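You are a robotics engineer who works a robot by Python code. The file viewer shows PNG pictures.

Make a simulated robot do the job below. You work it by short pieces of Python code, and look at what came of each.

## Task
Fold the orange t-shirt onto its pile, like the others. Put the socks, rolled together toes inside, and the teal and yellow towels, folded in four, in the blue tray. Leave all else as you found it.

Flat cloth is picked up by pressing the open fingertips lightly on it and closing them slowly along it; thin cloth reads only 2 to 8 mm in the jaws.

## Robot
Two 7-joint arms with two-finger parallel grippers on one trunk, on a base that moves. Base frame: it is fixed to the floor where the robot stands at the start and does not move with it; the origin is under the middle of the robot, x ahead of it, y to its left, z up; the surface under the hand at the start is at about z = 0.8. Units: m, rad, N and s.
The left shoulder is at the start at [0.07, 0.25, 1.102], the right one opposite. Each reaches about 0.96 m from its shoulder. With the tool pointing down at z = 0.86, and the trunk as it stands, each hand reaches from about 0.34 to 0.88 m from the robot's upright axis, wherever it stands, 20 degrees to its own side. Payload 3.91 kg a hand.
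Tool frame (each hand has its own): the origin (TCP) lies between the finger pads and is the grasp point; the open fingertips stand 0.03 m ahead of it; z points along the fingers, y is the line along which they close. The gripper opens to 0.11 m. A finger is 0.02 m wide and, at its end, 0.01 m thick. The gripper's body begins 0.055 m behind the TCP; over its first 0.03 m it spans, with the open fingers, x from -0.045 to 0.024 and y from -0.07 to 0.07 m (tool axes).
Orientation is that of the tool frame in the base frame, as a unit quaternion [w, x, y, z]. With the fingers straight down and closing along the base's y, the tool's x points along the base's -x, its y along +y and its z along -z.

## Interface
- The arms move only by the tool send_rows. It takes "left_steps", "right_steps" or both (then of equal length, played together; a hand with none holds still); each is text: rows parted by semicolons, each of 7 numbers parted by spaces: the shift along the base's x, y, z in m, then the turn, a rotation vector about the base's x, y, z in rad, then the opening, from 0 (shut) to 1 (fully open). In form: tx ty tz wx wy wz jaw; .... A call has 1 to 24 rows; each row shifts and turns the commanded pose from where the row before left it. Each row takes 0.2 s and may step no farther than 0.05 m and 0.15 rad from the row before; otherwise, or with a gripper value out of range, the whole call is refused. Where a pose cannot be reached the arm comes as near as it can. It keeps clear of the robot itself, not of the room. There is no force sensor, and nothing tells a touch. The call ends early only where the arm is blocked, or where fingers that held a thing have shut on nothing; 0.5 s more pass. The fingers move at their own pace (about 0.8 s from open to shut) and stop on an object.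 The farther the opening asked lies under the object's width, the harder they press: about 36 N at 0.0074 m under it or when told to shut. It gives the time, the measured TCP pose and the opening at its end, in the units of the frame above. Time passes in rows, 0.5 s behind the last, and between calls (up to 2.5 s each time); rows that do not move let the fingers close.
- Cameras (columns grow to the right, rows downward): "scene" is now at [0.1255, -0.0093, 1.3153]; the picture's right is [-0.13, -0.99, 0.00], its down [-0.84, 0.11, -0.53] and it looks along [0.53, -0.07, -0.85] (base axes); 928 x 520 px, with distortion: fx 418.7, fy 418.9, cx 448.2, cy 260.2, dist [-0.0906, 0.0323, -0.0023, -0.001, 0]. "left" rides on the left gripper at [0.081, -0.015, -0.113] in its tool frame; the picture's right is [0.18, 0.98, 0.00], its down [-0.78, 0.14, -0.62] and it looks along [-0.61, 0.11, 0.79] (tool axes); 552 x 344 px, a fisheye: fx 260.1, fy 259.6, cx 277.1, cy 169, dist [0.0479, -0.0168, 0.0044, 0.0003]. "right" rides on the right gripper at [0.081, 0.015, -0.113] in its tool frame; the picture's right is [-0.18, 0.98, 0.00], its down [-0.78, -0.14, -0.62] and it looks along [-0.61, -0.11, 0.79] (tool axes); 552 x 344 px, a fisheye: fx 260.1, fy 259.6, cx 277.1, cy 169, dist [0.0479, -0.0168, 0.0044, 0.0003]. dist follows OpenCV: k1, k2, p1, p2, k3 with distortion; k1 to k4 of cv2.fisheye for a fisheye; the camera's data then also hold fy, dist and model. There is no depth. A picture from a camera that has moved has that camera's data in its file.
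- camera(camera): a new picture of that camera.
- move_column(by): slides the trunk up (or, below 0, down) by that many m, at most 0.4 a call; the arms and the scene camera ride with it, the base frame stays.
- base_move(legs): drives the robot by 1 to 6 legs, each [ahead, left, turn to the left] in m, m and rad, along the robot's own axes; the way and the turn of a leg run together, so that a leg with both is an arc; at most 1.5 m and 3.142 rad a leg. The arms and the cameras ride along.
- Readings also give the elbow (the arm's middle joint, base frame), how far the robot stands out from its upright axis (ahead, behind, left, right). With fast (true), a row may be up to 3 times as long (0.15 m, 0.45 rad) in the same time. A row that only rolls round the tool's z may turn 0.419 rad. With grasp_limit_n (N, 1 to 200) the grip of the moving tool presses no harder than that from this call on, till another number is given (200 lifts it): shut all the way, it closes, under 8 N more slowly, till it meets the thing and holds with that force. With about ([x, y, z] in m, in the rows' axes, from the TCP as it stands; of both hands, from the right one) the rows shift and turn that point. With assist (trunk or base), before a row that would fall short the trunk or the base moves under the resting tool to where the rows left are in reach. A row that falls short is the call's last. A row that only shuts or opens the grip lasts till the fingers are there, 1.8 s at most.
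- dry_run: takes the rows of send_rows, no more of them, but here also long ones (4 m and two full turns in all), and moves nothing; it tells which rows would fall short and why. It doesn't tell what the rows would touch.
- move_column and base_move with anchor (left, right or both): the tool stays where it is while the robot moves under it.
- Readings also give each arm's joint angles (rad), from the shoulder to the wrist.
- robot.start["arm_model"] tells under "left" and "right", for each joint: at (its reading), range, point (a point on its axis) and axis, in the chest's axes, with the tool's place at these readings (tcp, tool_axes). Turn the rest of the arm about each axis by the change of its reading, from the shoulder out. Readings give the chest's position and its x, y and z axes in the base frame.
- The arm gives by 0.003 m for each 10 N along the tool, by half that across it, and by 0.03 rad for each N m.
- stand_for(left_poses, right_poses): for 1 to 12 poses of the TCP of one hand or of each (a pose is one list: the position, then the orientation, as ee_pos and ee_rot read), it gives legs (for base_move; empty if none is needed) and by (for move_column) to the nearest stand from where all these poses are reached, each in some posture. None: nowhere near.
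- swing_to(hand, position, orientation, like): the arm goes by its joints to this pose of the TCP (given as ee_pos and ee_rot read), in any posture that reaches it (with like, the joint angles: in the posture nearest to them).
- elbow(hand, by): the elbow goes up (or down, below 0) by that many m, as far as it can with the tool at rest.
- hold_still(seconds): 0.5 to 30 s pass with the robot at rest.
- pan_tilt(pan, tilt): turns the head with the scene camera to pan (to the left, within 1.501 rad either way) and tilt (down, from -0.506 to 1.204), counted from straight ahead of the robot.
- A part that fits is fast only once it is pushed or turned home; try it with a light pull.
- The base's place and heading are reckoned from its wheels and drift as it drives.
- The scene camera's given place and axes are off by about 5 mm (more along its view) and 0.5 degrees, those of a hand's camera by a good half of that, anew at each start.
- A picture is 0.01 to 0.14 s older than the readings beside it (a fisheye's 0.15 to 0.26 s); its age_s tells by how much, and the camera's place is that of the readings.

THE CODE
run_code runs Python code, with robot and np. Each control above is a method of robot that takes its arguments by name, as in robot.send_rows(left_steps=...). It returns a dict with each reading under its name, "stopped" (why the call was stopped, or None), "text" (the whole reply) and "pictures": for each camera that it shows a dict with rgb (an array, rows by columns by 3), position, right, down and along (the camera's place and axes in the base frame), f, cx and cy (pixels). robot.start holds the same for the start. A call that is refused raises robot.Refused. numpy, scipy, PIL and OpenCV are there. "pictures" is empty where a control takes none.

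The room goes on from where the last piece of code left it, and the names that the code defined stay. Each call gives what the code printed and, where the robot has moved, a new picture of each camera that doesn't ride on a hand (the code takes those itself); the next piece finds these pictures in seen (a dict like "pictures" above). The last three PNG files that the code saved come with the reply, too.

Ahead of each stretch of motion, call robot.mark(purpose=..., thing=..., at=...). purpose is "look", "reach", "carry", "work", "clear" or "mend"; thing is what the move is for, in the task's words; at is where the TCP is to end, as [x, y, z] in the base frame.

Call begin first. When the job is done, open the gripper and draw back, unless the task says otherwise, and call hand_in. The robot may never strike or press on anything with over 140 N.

Request:
begin()

```text
The code runs in /workdir/runs/start0.
clock: 0.0
left_ee_pos: [0.4773, 0.1457, 1.0353]
left_ee_rot: [-0.002, 0.003, 1.0, 0.004]
left_opening: 0.1101
left_joint angles: [1.782, 0.716, -1.463, 2.047, 1.826, -1.721, 1.353]
left_elbow: [0.3771, 0.4978, 1.1701]
right_ee_pos: [0.472, -0.1705, 0.9802]
right_ee_rot: [0.003, 0.001, 1.0, -0.001]
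right_opening: 0.1101
right_joint angles: [1.618, 0.796, -1.421, 2.126, -1.456, 1.709, -1.799]
right_elbow: [0.3628, -0.5222, 1.119]
trunk travel left (down, up): [-0.537, 0.403]
robot x, y, heading: [-0.0036, -0.0021, -0.0]
stands out: [0.53, 0.29, 0.57, 0.6]
chest position: [0.0042, 0.0, 1.1014]
chest axes: [[1.0, 0.0, -0.0038], [0.0, 1.0, 0.0001], [0.0038, -0.0001, 1.0]]
head pan, tilt: [-0.129, 1.007]
at 0 s; pictures: scene
```

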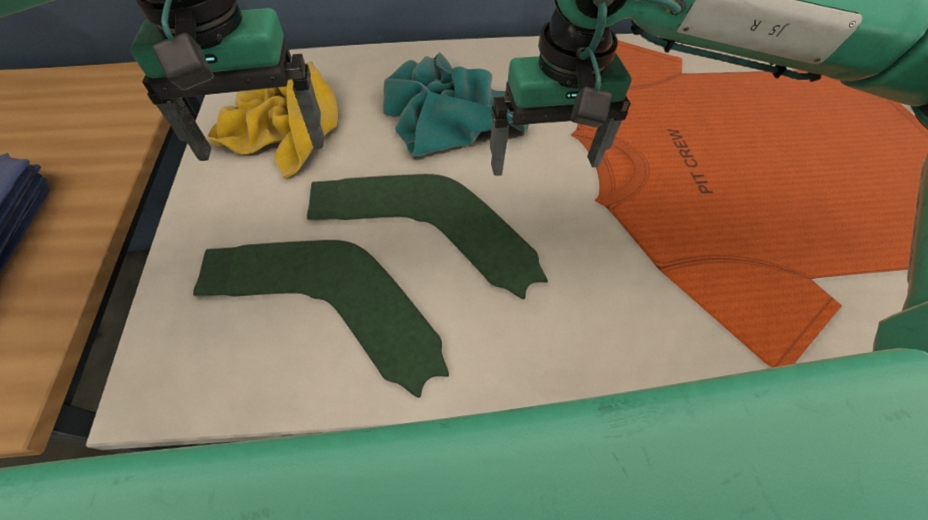

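```python
import numpy as np, cv2
from PIL import Image
print(robot.start.keys())
print(robot.start['text'][:3000])
for k,v in robot.start.items():
    if k not in('text','pictures'): print(k,v)
p=robot.start['pictures']['scene']
print({k:v for k,v in p.items() if k!='rgb'})
for c in ['left','right']:
    r=robot.camera(camera=c)
    p=r['pictures'][c]
    print({k:v for k,v in p.items() if k!='rgb'})
    Image.fromarray(p['rgb']).resize((1104,688)).save(c+'.png')
```

```text
dict_keys(['stopped', 'text', 'clock', 'left_ee_pos', 'left_ee_rot', 'left_opening', 'left_joint angles', 'left_elbow', 'right_ee_pos', 'right_ee_rot', 'right_opening', 'right_joint angles', 'right_elbow', 'trunk travel left (down, up)', 'robot x, y, heading', 'stands out', 'chest position', 'chest axes', 'head pan, tilt', 'pictures', 'arm_model'])
clock: 0.0
left_ee_pos: [0.4773, 0.1457, 1.0353]
left_ee_rot: [-0.002, 0.003, 1.0, 0.004]
left_opening: 0.1101
left_joint angles: [1.782, 0.716, -1.463, 2.047, 1.826, -1.721, 1.353]
left_elbow: [0.3771, 0.4978, 1.1701]
right_ee_pos: [0.472, -0.1705, 0.9802]
right_ee_rot: [0.003, 0.001, 1.0, -0.001]
right_opening: 0.1101
right_joint angles: [1.618, 0.796, -1.421, 2.126, -1.456, 1.709, -1.799]
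right_elbow: [0.3628, -0.5222, 1.119]
trunk travel left (down, up): [-0.537, 0.403]
robot x, y, heading: [-0.0036, -0.0021, -0.0]
stands out: [0.53, 0.29, 0.57, 0.6]
chest position: [0.0042, 0.0, 1.1014]
chest axes: [[1.0, 0.0, -0.0038], [0.0, 1.0, 0.0001], [0.0038, -0.0001, 1.0]]
head pan, tilt: [-0.129, 1.007]
stopped None
clock 0.0
left_ee_pos [0.4773, 0.1457, 1.0353]
left_ee_rot [-0.002, 0.003, 1.0, 0.004]
left_opening 0.1101
left_joint angles [1.782, 0.716, -1.463, 2.047, 1.826, -1.721, 1.353]
left_elbow [0.3771, 0.4978, 1.1701]
right_ee_pos [0.472, -0.1705, 0.9802]
right_ee_rot [0.003, 0.001, 1.0, -0.001]
right_opening 0.1101
right_joint angles [1.618, 0.796, -1.421, 2.126, -1.456, 1.709, -1.799]
right_elbow [0.3628, -0.5222, 1.119]
trunk travel left (down, up) [-0.537, 0.403]
robot x, y, heading [-0.0036, -0.0021, -0.0]
stands out [0.53, 0.29, 0.57, 0.6]
chest position [0.0042, 0.0, 1.1014]
chest axes [[1.0, 0.0, -0.0038], [0.0, 1.0, 0.0001], [0.0038, -0.0001, 1.0]]
head pan, tilt [-0.129, 1.007]
arm_model {'left': {'at': [1.78181, 0.71593, -1.46276, 2.04727, 1.82561, -1.72177, 1.35315], 'range': [[-1.15192, 2.96706], [-0.40143, 2.56563], [-2.56563, 2.56563], [0.03491, 2.51327], [-2.86234, 2.86234], [-2.00713, 2.00713], [-3.00197, 3.00197]], 'point': [[0.0658, 0.1745, 0.0006], [0.0658, 0.2501, 0.0006], [0.1543, 0.3289, 0.0198], [0.373, 0.4976, 0.0698], [0.4164, 0.3879, 0.0918], [0.4687, 0.1444, 0.128], [0.4689, 0.1449, 0.073]], 'axis': [[0.0, -1.0, 0.0001], [-0.2132, 0.0001, 0.977], [-0.7372, -0.6563, -0.1608], [0.2811, -0.0815, -0.9562], [-0.208, 0.9675, -0.1435], [-0.9775, -0.211, -0.0058], [-0.0042, -0.0079, 1.0]], 'slides': [False, False, False, False, False, False, False], 'tcp': [0.4695, 0.1459, -0.062], 'tool_axes': [[-1.0, 0.005, -0.0042], [0.005, 1.0, 0.0079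], [0.0042, 0.0079, -1.0]]}, 'right': {'at': [1.61844, 0.79604, -1.42035, 2.12546, -1.45543, 1.70833, -1.79978], 'range': [[-1.15192, 2.96706], [-0.40143, 2.56563], [-2.56563, 2.56563], [0.03491, 2.51327], [-2.86234, 2.86234], [-2.00713, 2.00713], [-3.00197, 3.00197]], 'point': [[0.0658, -0.1743, 0.0006], [0.0658, -0.2499, 0.0006], [0.1497, -0.3356, 0.0049], [0.3593, -0.5219, 0.0188], [0.4052, -0.4126, 0.0378], [0.4618, -0.1699, 0.0728], [0.4626, -0.17, 0.0178]], 'axis': [[0.0, -1.0, 0.0001], [0.0515, -0.0001, -0.9987], [0.6986, -0.7146, 0.0361], [-0.1578, -0.1047, 0.9819], [0.2253, 0.9643, 0.139], [-0.9732, 0.2295, -0.0147], [0.0148, -0.0014, -0.9999]], 'slides': [False, False, False, False, False, False, False], 'tcp': [0.4646, -0.1702, -0.1172], 'tool_axes': [[-0.9999, 0.0025, -0.0148], [0.0026, 1.0, -0.0014], [0.0148, -0.0014, -0.9999]]}}
{'position': array([ 0.1255, -0.0093,  1.3153]), 'right': array([-1.296e-01, -9.916e-01,  4.000e-04]), 'down': array([-0.8405,  0.1096, -0.5306]), 'along': array([ 0.5261, -0.0691, -0.8476]), 'f': 418.7, 'cx': 448.2, 'cy': 260.2, 'fy': 418.9, 'dist': array([-0.0906,  0.0323, -0.0023, -0.001 ,  0.    ]), 'model': 'radial', 'age_s': 0.034}
{'position': array([0.3972, 0.1305, 1.1482]), 'right': array([-0.1715,  0.9851,  0.0076]), 'down': array([0.7782, 0.1308, 0.6142]), 'along': array([ 0.6042,  0.1112, -0.789 ]), 'f': 260.1, 'cx': 277.1, 'cy': 169.0, 'fy': 259.6, 'dist': array([ 0.0479, -0.0168,  0.0044,  0.0003]), 'model': 'fisheye', 'age_s': 0.206}
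{'position': array([ 0.3899, -0.1552,  1.0931]), 'right': array([ 1.821e-01,  9.833e-01, -8.000e-04]), 'down': array([ 0.7703, -0.1421,  0.6218]), 'along': array([ 0.6113, -0.1138, -0.7832]), 'f': 260.1, 'cx': 277.1, 'cy': 169.0, 'fy': 259.6, 'dist': array([ 0.0479, -0.0168,  0.0044,  0.0003]), 'model': 'fisheye', 'age_s': 0.219}
at 0 s; pictures: left.png, right.png
```

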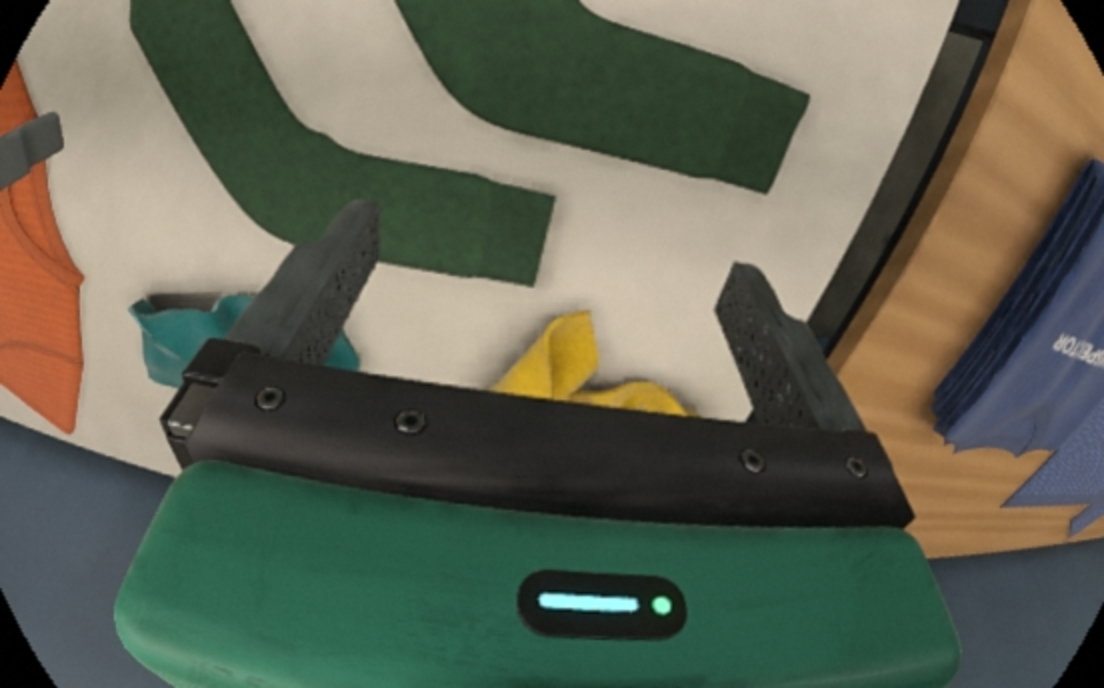

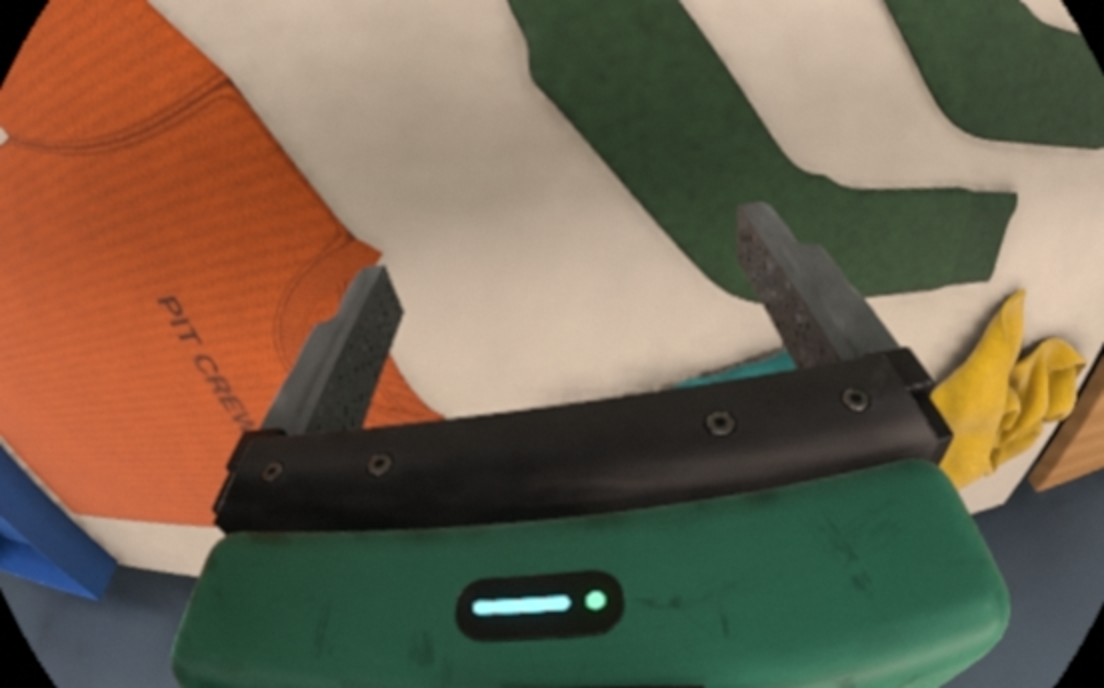

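```python
import pickle
P={}
P['s0']=robot.start['pictures']['scene']
def sv(p,name,s=1.5):
    im=Image.fromarray(p['rgb']); im.resize((int(im.width*s),int(im.height*s)),Image.LANCZOS).save(name+'.png')
robot.mark(purpose='look',thing='pile of t-shirts',at=[0.4773,0.1457,1.0353])
r=robot.pan_tilt(pan=0.85,tilt=0.8)
P['L']=robot.camera(camera='scene')['pictures']['scene']; sv(P['L'],'L')
robot.mark(purpose='look',thing='orange t-shirt and blue tray',at=[0.472,-0.1705,0.9802])
r=robot.pan_tilt(pan=-0.9,tilt=0.8)
P['R']=robot.camera(camera='scene')['pictures']['scene']; sv(P['R'],'R')
print(r['text'])
```

```text
clock: 3.8
left_ee_pos: [0.4775, 0.1457, 1.0355]
left_ee_rot: [-0.003, 0.003, 1.0, 0.004]
left_opening: 0.1101
left_joint angles: [1.782, 0.716, -1.463, 2.046, 1.827, -1.723, 1.353]
left_elbow: [0.3771, 0.497, 1.1699]
right_ee_pos: [0.472, -0.1705, 0.9804]
right_ee_rot: [0.003, 0.001, 1.0, -0.001]
right_opening: 0.1101
right_joint angles: [1.618, 0.796, -1.421, 2.124, -1.454, 1.709, -1.799]
right_elbow: [0.364, -0.5221, 1.119]
trunk travel left (down, up): [-0.537, 0.403]
robot x, y, heading: [-0.0036, -0.0021, -0.0]
stands out: [0.53, 0.29, 0.57, 0.6]
chest position: [0.0042, 0.0, 1.1014]
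chest axes: [[1.0, 0.0, -0.0038], [0.0, 1.0, 0.0001], [0.0038, -0.0001, 1.0]]
head pan, tilt: [-0.901, 0.799]
at 4 s; pictures: scene, L.png, R.png
```

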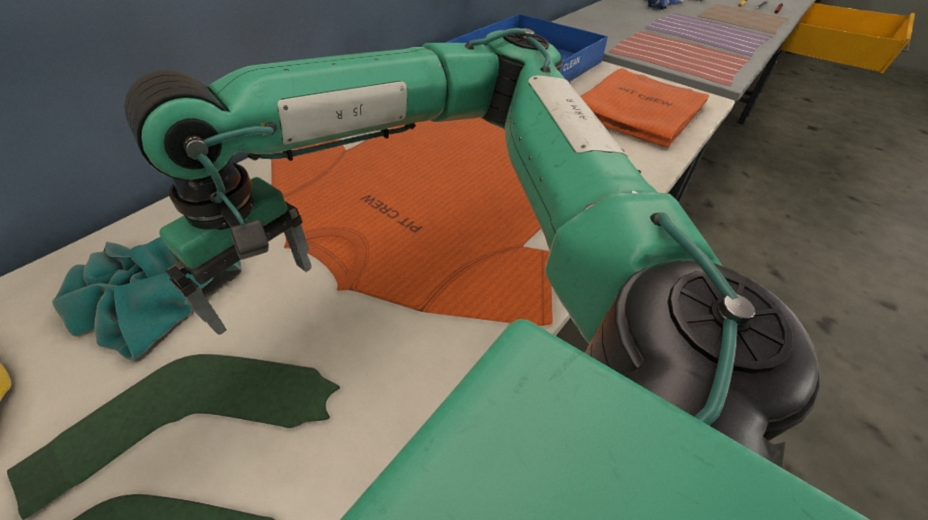

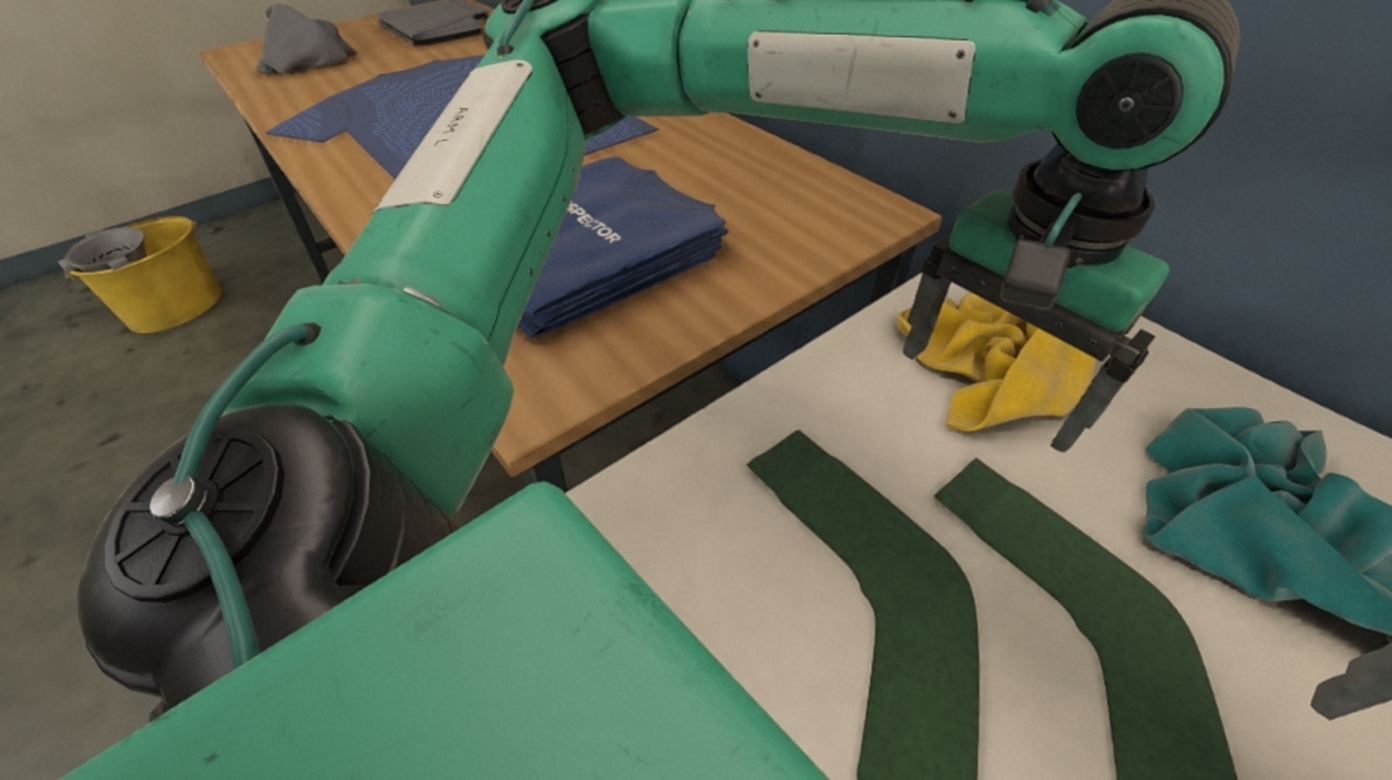

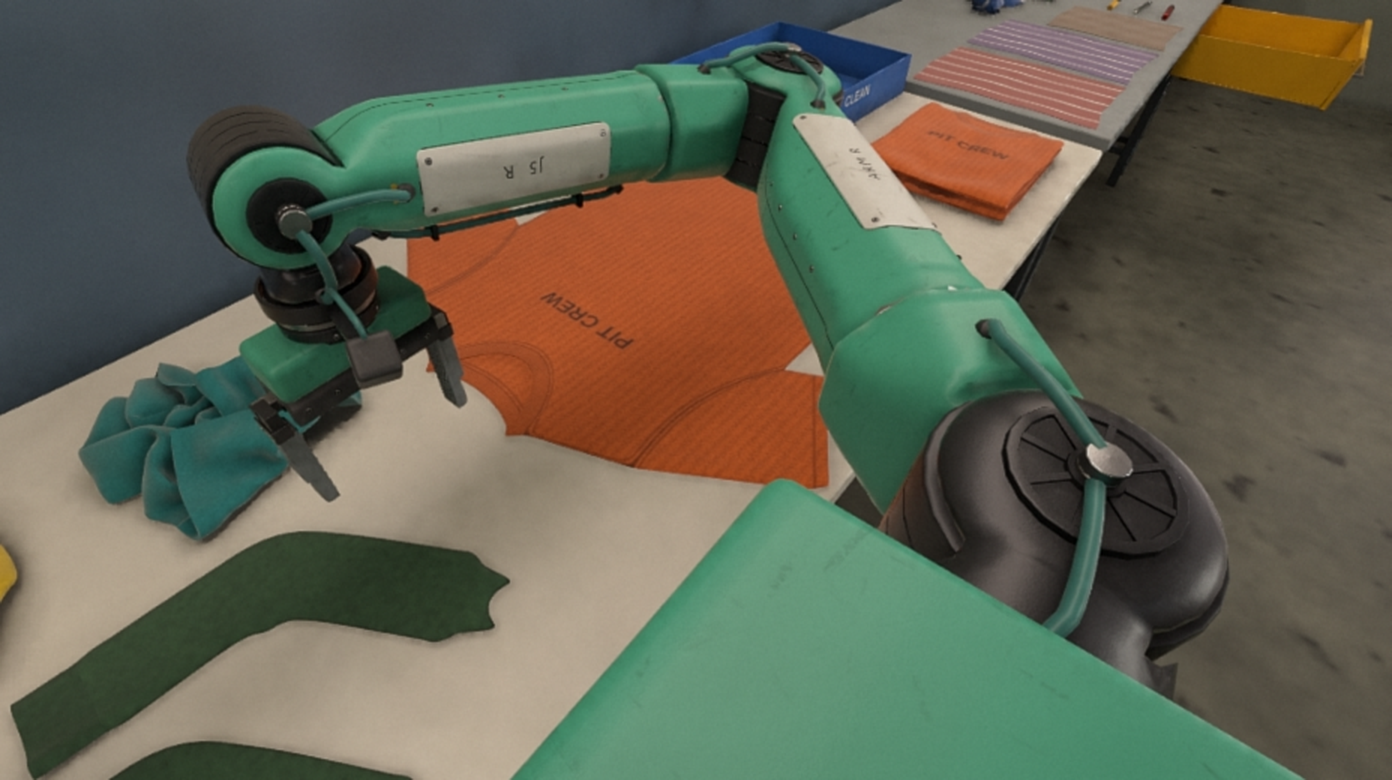

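```python
from scipy.spatial.transform import Rotation as Rot
def Kof(p): return np.array([[p['f'],0,p['cx']],[0,p.get('fy',p['f']),p['cy']],[0,0,1.]])
def Rof(p): return np.stack([p['right'],p['down'],p['along']],1)
def ray(p,u,v):
    pt=np.array([[[u,v]]],float)
    if p['model']=='fisheye': n=cv2.fisheye.undistortPoints(pt,Kof(p),np.array(p['dist'],float).reshape(4,1))[0,0]
    else: n=cv2.undistortPointsIter(pt,Kof(p),np.array(p['dist'],float),None,None,(3,100,1e-9))[0,0]
    d=Rof(p)@np.array([n[0],n[1],1]); return d/np.linalg.norm(d)
def hit(p,u,v,z=0.8):
    d=ray(p,u,v); return p['position']+d*(z-p['position'][2])/d[2]
def proj(p,X):
    X=np.atleast_2d(X); c=(X-p['position'])@Rof(p)
    if p['model']=='fisheye':
        r=np.hypot(c[:,0],c[:,1]); th=np.arctan2(r,c[:,2]); k=p['dist']
        td=th*(1+k[0]*th**2+k[1]*th**4+k[2]*th**6+k[3]*th**8)
        x=td*c[:,0]/np.maximum(r,1e-9); y=td*c[:,1]/np.maximum(r,1e-9); bad=th>1.4
    else:
        zz=np.maximum(c[:,2],1e-6); a=c[:,0]/zz; b=c[:,1]/zz; r2=a*a+b*b; k=p['dist']
        s=1+k[0]*r2+k[1]*r2**2+k[4]*r2**3
        x=a*s+2*k[2]*a*b+k[3]*(r2+2*a*a); y=b*s+k[2]*(r2+2*b*b)+2*k[3]*a*b; bad=(c[:,2]<=0)|(r2>2.6)
    uv=np.stack([p['f']*x+p['cx'],p.get('fy',p['f'])*y+p['cy']],1); uv[bad]=-100
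    return uv
def tri(obs):
    A=np.zeros((3,3));b=np.zeros(3)
    for p,u,v in obs:
        d=ray(p,u,v);M=np.eye(3)-np.outer(d,d);A+=M;b+=M@p['position']
    X=np.linalg.solve(A,b)
    return X,[float(np.linalg.norm(np.cross(ray(p,u,v),X-p['position']))) for p,u,v in obs]
def ortho(p,x0,x1,y0,y1,z=0.8,res=0.001,name=None,grid=0.05,pts=None):
    xs=np.arange(x1,x0,-res); ys=np.arange(y1,y0,-res)
    Y,X=np.meshgrid(ys,xs)
    uv=proj(p,np.stack([X.ravel(),Y.ravel(),np.full(X.size,z)],1)).astype(np.float32)
    im=cv2.remap(np.ascontiguousarray(p['rgb']),uv[:,0].reshape(X.shape),uv[:,1].reshape(X.shape),cv2.INTER_CUBIC)
    if name:
        o=im.copy()
        if grid:
            for x in np.arange(np.ceil(x0/grid)*grid,x1,grid):
                r=int(round((x1-x)/res)); cv2.line(o,(0,r),(o.shape[1],r),(255,255,255),1)
            for y in np.arange(np.ceil(y0/grid)*grid,y1,grid):
                c=int(round((y1-y)/res)); cv2.line(o,(c,0),(c,o.shape[0]),(255,255,255),1)
            o=cv2.addWeighted(o,0.3,im,0.7,0)
            for x in np.arange(np.ceil(x0/grid)*grid,x1,grid):
                r=int(round((x1-x)/res)); cv2.putText(o,'%.2f'%x,(2,r-2),0,0.4,(255,255,0),1)
            for y in np.arange(np.ceil(y0/grid)*grid,y1,grid):
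                c=int(round((y1-y)/res)); cv2.putText(o,'%.2f'%y,(c-16,12),0,0.36,(255,255,0),1)
        if pts is not None:
            for q in pts: cv2.circle(o,(int(round((y1-q[1])/res)),int(round((x1-q[0])/res))),4,(255,0,255),1)
        Image.fromarray(o).save(name+'.png')
    return im
P['hl0']=robot.camera(camera='left')['pictures']['left'];P['hr0']=robot.camera(camera='right')['pictures']['right']
ortho(P['s0'],0.15,1.05,-0.9,0.5,name='o1',grid=0.1)
ortho(P['R'],0.1,1.1,-1.6,0.1,name='o2',grid=0.1,res=0.00125)
# table height from triangulation
print(tri([(P['s0'],311,182),(P['hl0'],534/2,286/2),(P['hr0'],993/2,279/2)]))
print(tri([(P['s0'],307,219),(P['hl0'],555/2,196/2),(P['hr0'],1017/2,194/2)]))
print(tri([(P['s0'],205,249),(P['hl0'],768/2,193/2)]))
print(tri([(P['s0'],193,295),(P['hl0'],809/2,95/2)]))
```

```text
(array([0.60852816, 0.15171679, 0.81624945]), [0.0027135141778745183, 0.0037903518605983673, 0.0012743396074850028])
(array([0.53546355, 0.15484786, 0.8141327 ]), [0.002488095828075685, 0.004321090627169214, 0.0021427686926128973])
(array([0.49621151, 0.30001908, 0.8216394 ]), [0.0014947468102681197, 0.00149474681026816])
(array([0.42236329, 0.30514911, 0.81937699]), [0.001647265279210148, 0.001647265279210153])
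at 4 s; pictures: o1.png, o2.png
```

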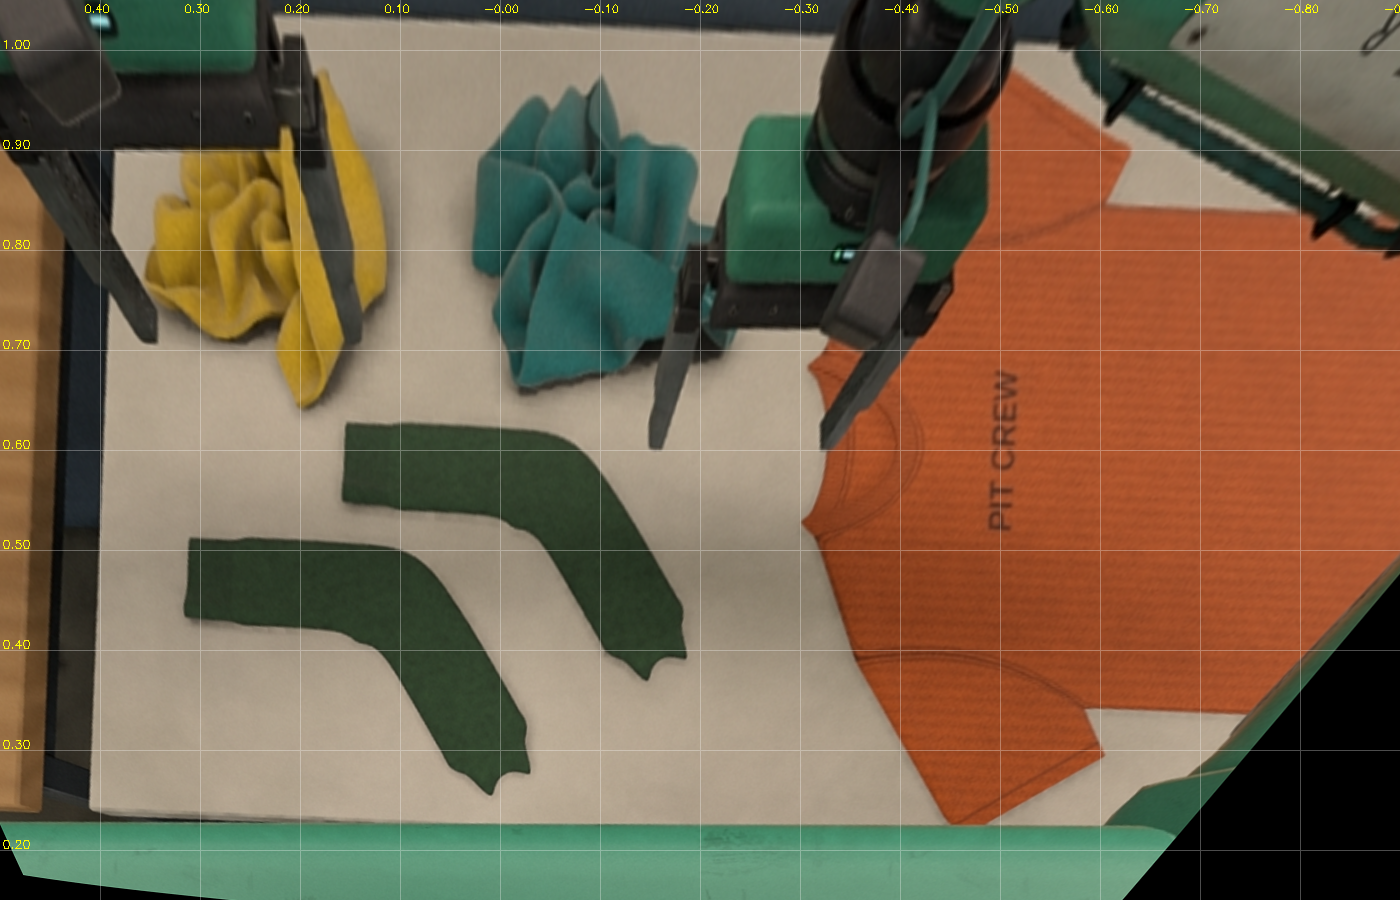

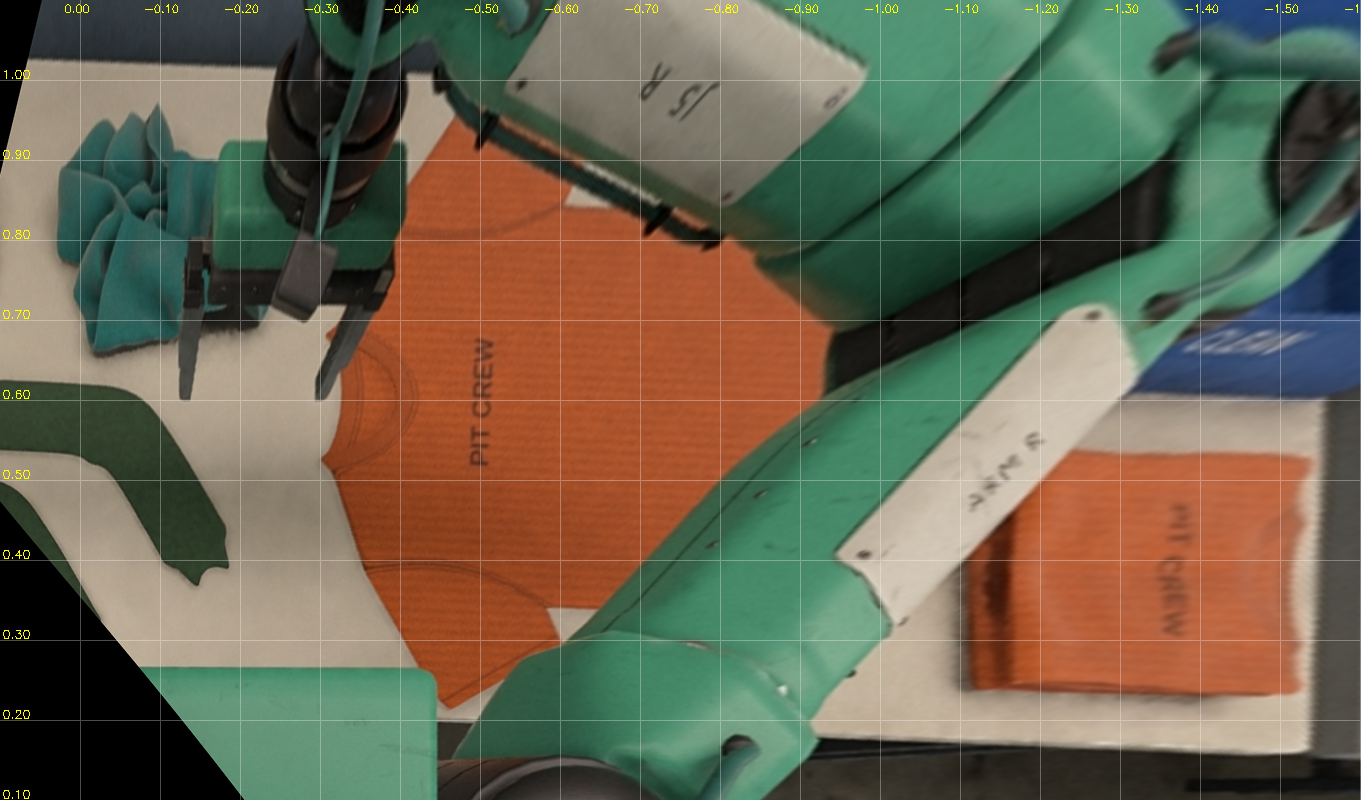

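```python
def crop(p,box,name,s=4):
    im=Image.fromarray(p['rgb']).crop(box); im.resize((int(im.width*s),int(im.height*s)),Image.LANCZOS).save(name+'.png')
crop(P['R'],(440,0,780,180),'c1',4)
crop(P['s0'],(180,40,560,200),'c2',4)
crop(P['L'],(320,80,520,240),'c3',5)
S={'r':r}
def upd(r):
    S['r']=r; return r
def pos(h): return np.array(S['r'][h+'_ee_pos'],float)
def rot(h):
    w,x,y,z=S['r'][h+'_ee_rot']; return Rot.from_quat([x,y,z,w])
DOWN=Rot.from_quat([0,1,0,0])
def Rz(a): return Rot.from_rotvec([0,0,a])
def ori(yaw=0,tilt=(0,0,0)): return Rot.from_rotvec(tilt)*Rz(yaw)*DOWN
def wq(R):
    x,y,z,w=R.as_quat(); return [float(w),float(x),float(y),float(z)]
def show():
    r=S['r']
    for h in('left','right'):
        M=rot(h).as_matrix()
        print(h,np.round(pos(h),4),'z',np.round(M[:,2],3),'y',np.round(M[:,1],3),'open',r[h+'_opening'],'q',r[h+'_joint angles'],'elb',r[h+'_elbow'])
    print('base',r['robot x, y, heading'],'chest',r['chest position'],'t',r['clock'],'stopped',r['stopped'])
show()
```

```text
left [0.4775 0.1457 1.0355] z [-0.006  0.008 -1.   ] y [0.006 1.    0.008] open 0.1101 q [1.782, 0.716, -1.463, 2.046, 1.827, -1.723, 1.353] elb [0.3771, 0.497, 1.1699]
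right [ 0.472  -0.1705  0.9804] z [ 0.006 -0.002 -1.   ] y [ 0.002  1.    -0.002] open 0.1101 q [1.618, 0.796, -1.421, 2.124, -1.454, 1.709, -1.799] elb [0.364, -0.5221, 1.119]
base [-0.0036, -0.0021, -0.0] chest [0.0042, 0.0, 1.1014] t 3.8 stopped None
at 4 s; pictures: c1.png, c2.png, c3.png
```

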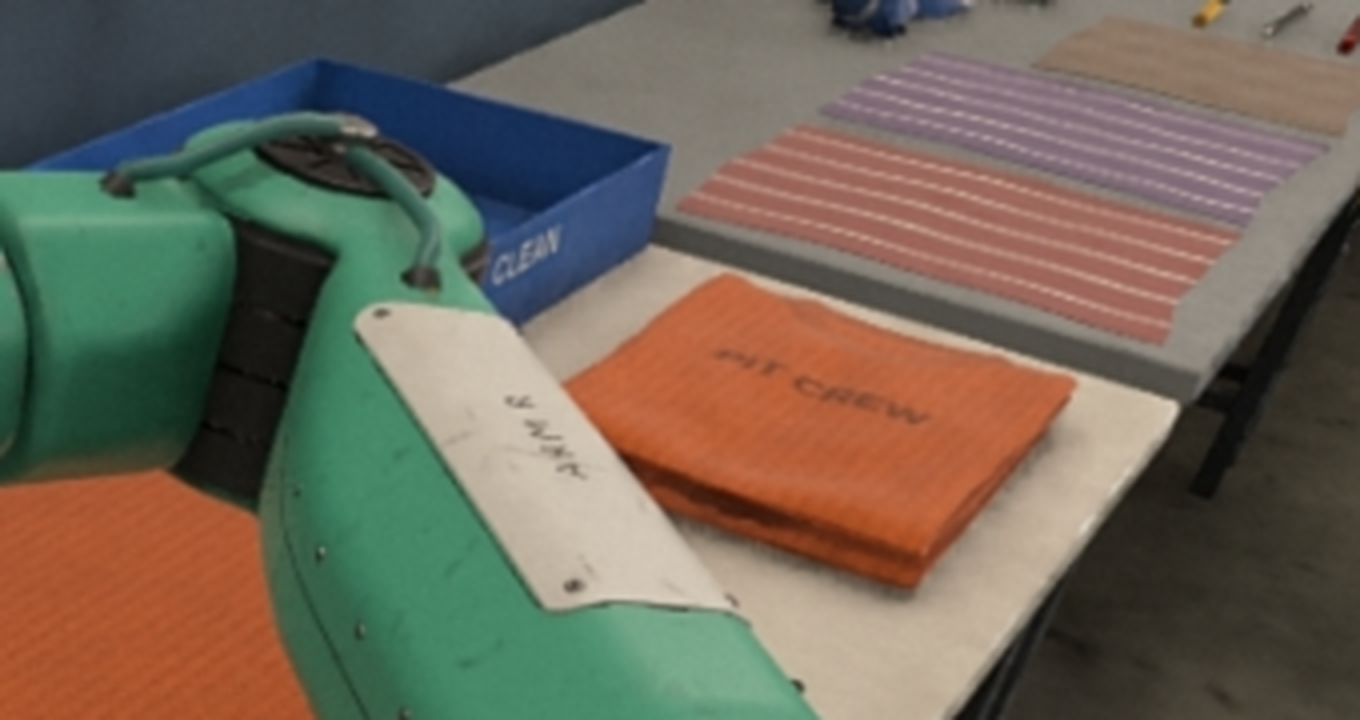

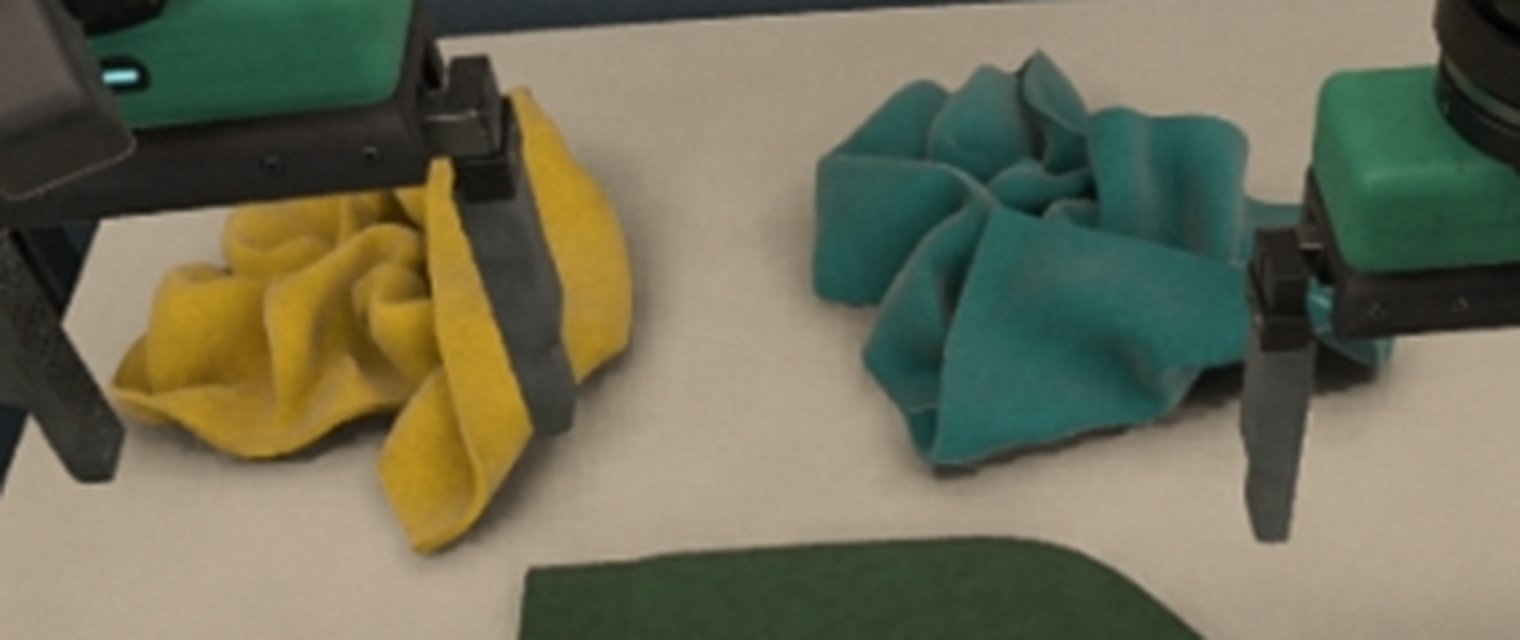

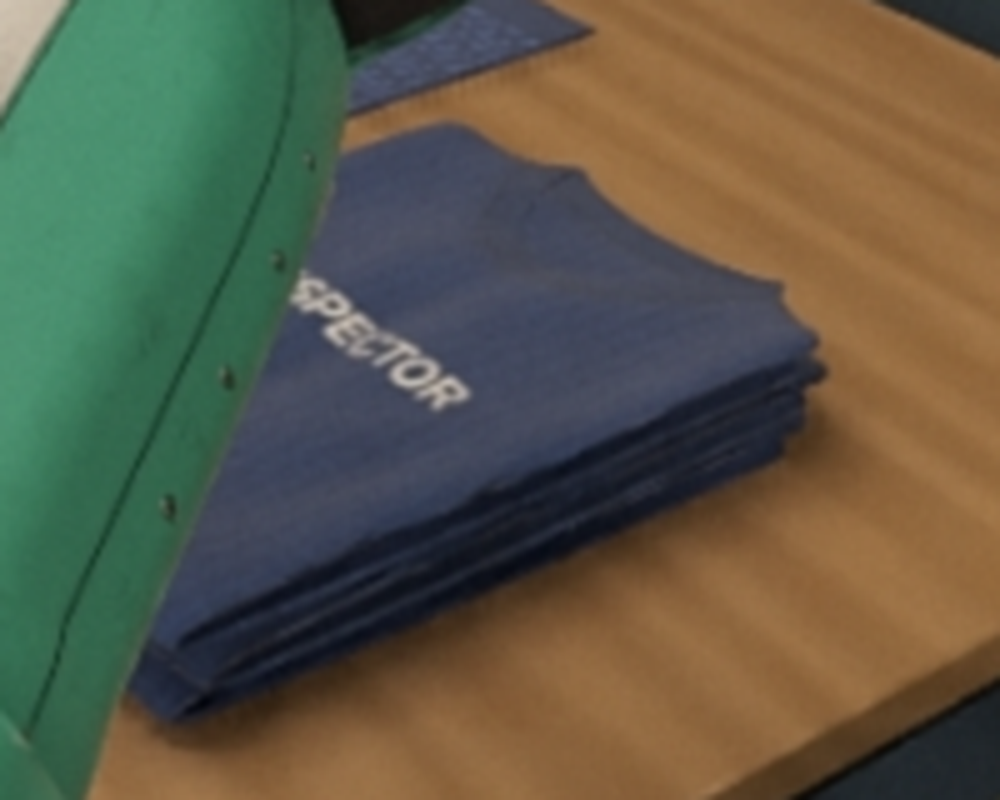

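```python
def fmt(rows): return '; '.join(' '.join('%.5f'%v for v in r) for r in rows)
def rows_from(p0,R0,seq):
    out=[];p=np.array(p0,float);R=R0
    for (q,Q,j) in seq:
        out.append(list(np.array(q)-p)+list((Q*R.inv()).as_rotvec())+[float(np.clip(j,0,1))]); p=np.array(q,float);R=Q
    return out
JAW={'left':1.0,'right':1.0}
def slerp(A,B,t): return Rot.from_rotvec((B*A.inv()).as_rotvec()*t)*A
def plan(wps,step=0.045,ang=0.14,start=None):
    """wps: list of dicts {'left':(p,R,j),'right':(p,R,j),'step':..,'n':..}; None keeps the value. returns dict hand-> list of (p,R,j)"""
    hs=[h for h in('left','right') if any(h in w for w in wps)]
    cur={h:(start[h] if start else (pos(h),rot(h),JAW[h])) for h in hs}; seq={h:[] for h in hs}
    for w in wps:
        tg={};n=1
        for h in hs:
            t=w.get(h,(None,None,None)); c=cur[h]
            tg[h]=(c[0] if t[0] is None else np.array(t[0],float), c[1] if t[1] is None else t[1], c[2] if t[2] is None else t[2])
            n=max(n,int(np.ceil(np.linalg.norm(tg[h][0]-c[0])/w.get('step',step)-1e-6)),int(np.ceil((tg[h][1]*c[1].inv()).magnitude()/w.get('ang',ang)-1e-6)))
        n=max(n,w.get('n',1))
        for h in hs:
            c=cur[h];t=tg[h]
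            for i in range(1,n+1):
                s=i/n; seq[h].append((c[0]+(t[0]-c[0])*s,slerp(c[1],t[1],s),c[2]+(t[2]-c[2])*s))
            cur[h]=t
    return seq
def play(seq,**kw):
    hs=list(seq); rows={h:rows_from(pos(h),rot(h),seq[h]) for h in hs}; n=len(rows[hs[0]])
    k=int(np.ceil(n/24)); b=np.linspace(0,n,k+1).round().astype(int)
    for a,c in zip(b[:-1],b[1:]):
        r=upd(robot.send_rows(**{h+'_steps':fmt(rows[h][a:c]) for h in hs},**kw))
        for h in hs: JAW[h]=seq[h][c-1][2]
        if r['stopped']: print('STOPPED',r['stopped']); print(r['text'][:600]); return False
    for h in hs:
        e=pos(h)-seq[h][-1][0]
        print(h,'rows',n,'at',np.round(pos(h),4),'err',np.round(e,4),'rot err %.3f'%(rot(h)*seq[h][-1][1].inv()).magnitude(),'open',S['r'][h+'_opening'])
    return True
def go(wps,step=0.045,ang=0.14,**kw): return play(plan(wps,step,ang),**kw)
def dry(wps):
    seq=plan(wps,step=0.25,ang=0.8)
    r=robot.dry_run(**{h+'_steps':fmt(rows_from(pos(h),rot(h),seq[h])) for h in seq}); print(len(seq[list(seq)[0]]),'rows:',r['text'][:1200])
def cam(c='scene',key=None):
    p=robot.camera(camera=c)['pictures'][c]
    if key: P[key]=p
    return p
robot.mark(purpose='reach',thing='orange t-shirt',at=[0.41,-0.53,1.15])
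upd(robot.base_move(legs=[[-0.06,-0.66,-0.036]]))
upd(robot.move_column(by=0.15))
upd(robot.pan_tilt(pan=0.0,tilt=1.0))
show()
p=cam('scene','s1')
ortho(p,0.1,1.1,-1.6,-0.1,z=0.81,name='o1',grid=0.1,res=0.0011)
```

```text
left [ 0.4146 -0.5203  1.1856] z [-0.004  0.008 -1.   ] y [0.028 1.    0.008] open 0.1101 q [1.78, 0.716, -1.459, 2.047, 1.826, -1.726, 1.354] elb [0.3219, -0.1669, 1.3191]
right [ 0.4028 -0.8364  1.1302] z [ 0.006 -0.002 -1.   ] y [ 0.024  1.    -0.002] open 0.1101 q [1.614, 0.796, -1.415, 2.124, -1.456, 1.712, -1.799] elb [0.2862, -1.185, 1.2671]
base [-0.0661, -0.6555, -0.026] chest [-0.0612, -0.6558, 1.2508] t 11.8 stopped None
at 12 s; pictures: scene, o1.png
```

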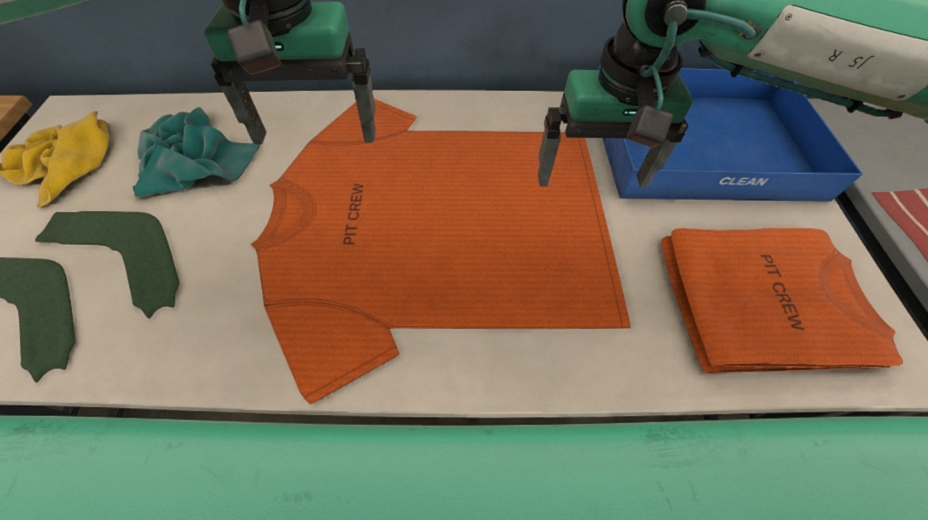

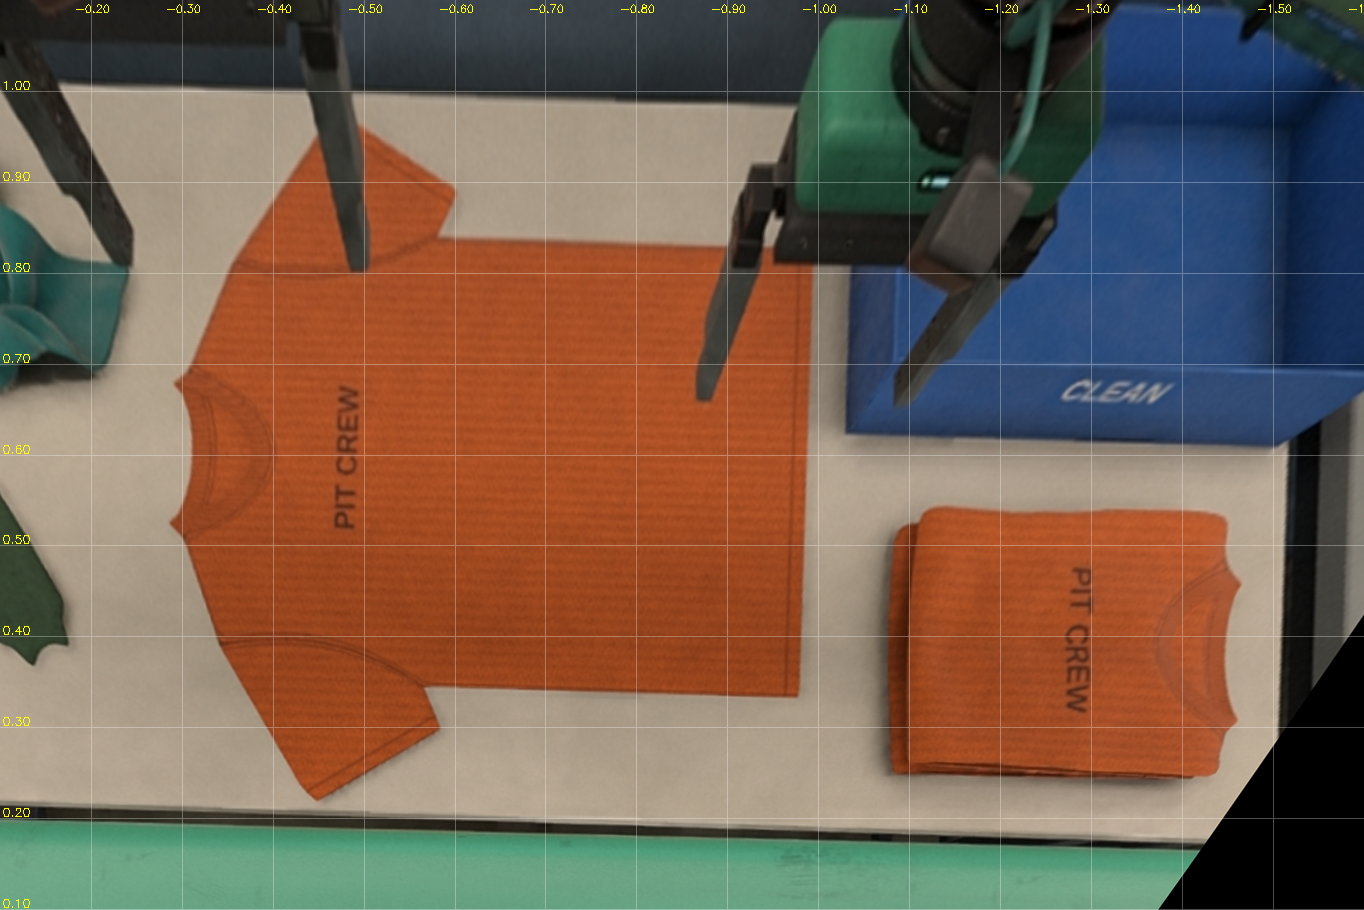

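```python
hl=cam('left','hl1');hr=cam('right','hr1')
sv(hl,'left',2.5);sv(hr,'right',2.5)
crop(P['s1'],(600,180,928,420),'c1',4)
```

```text
at 12 s; pictures: left.png, right.png, c1.png
```

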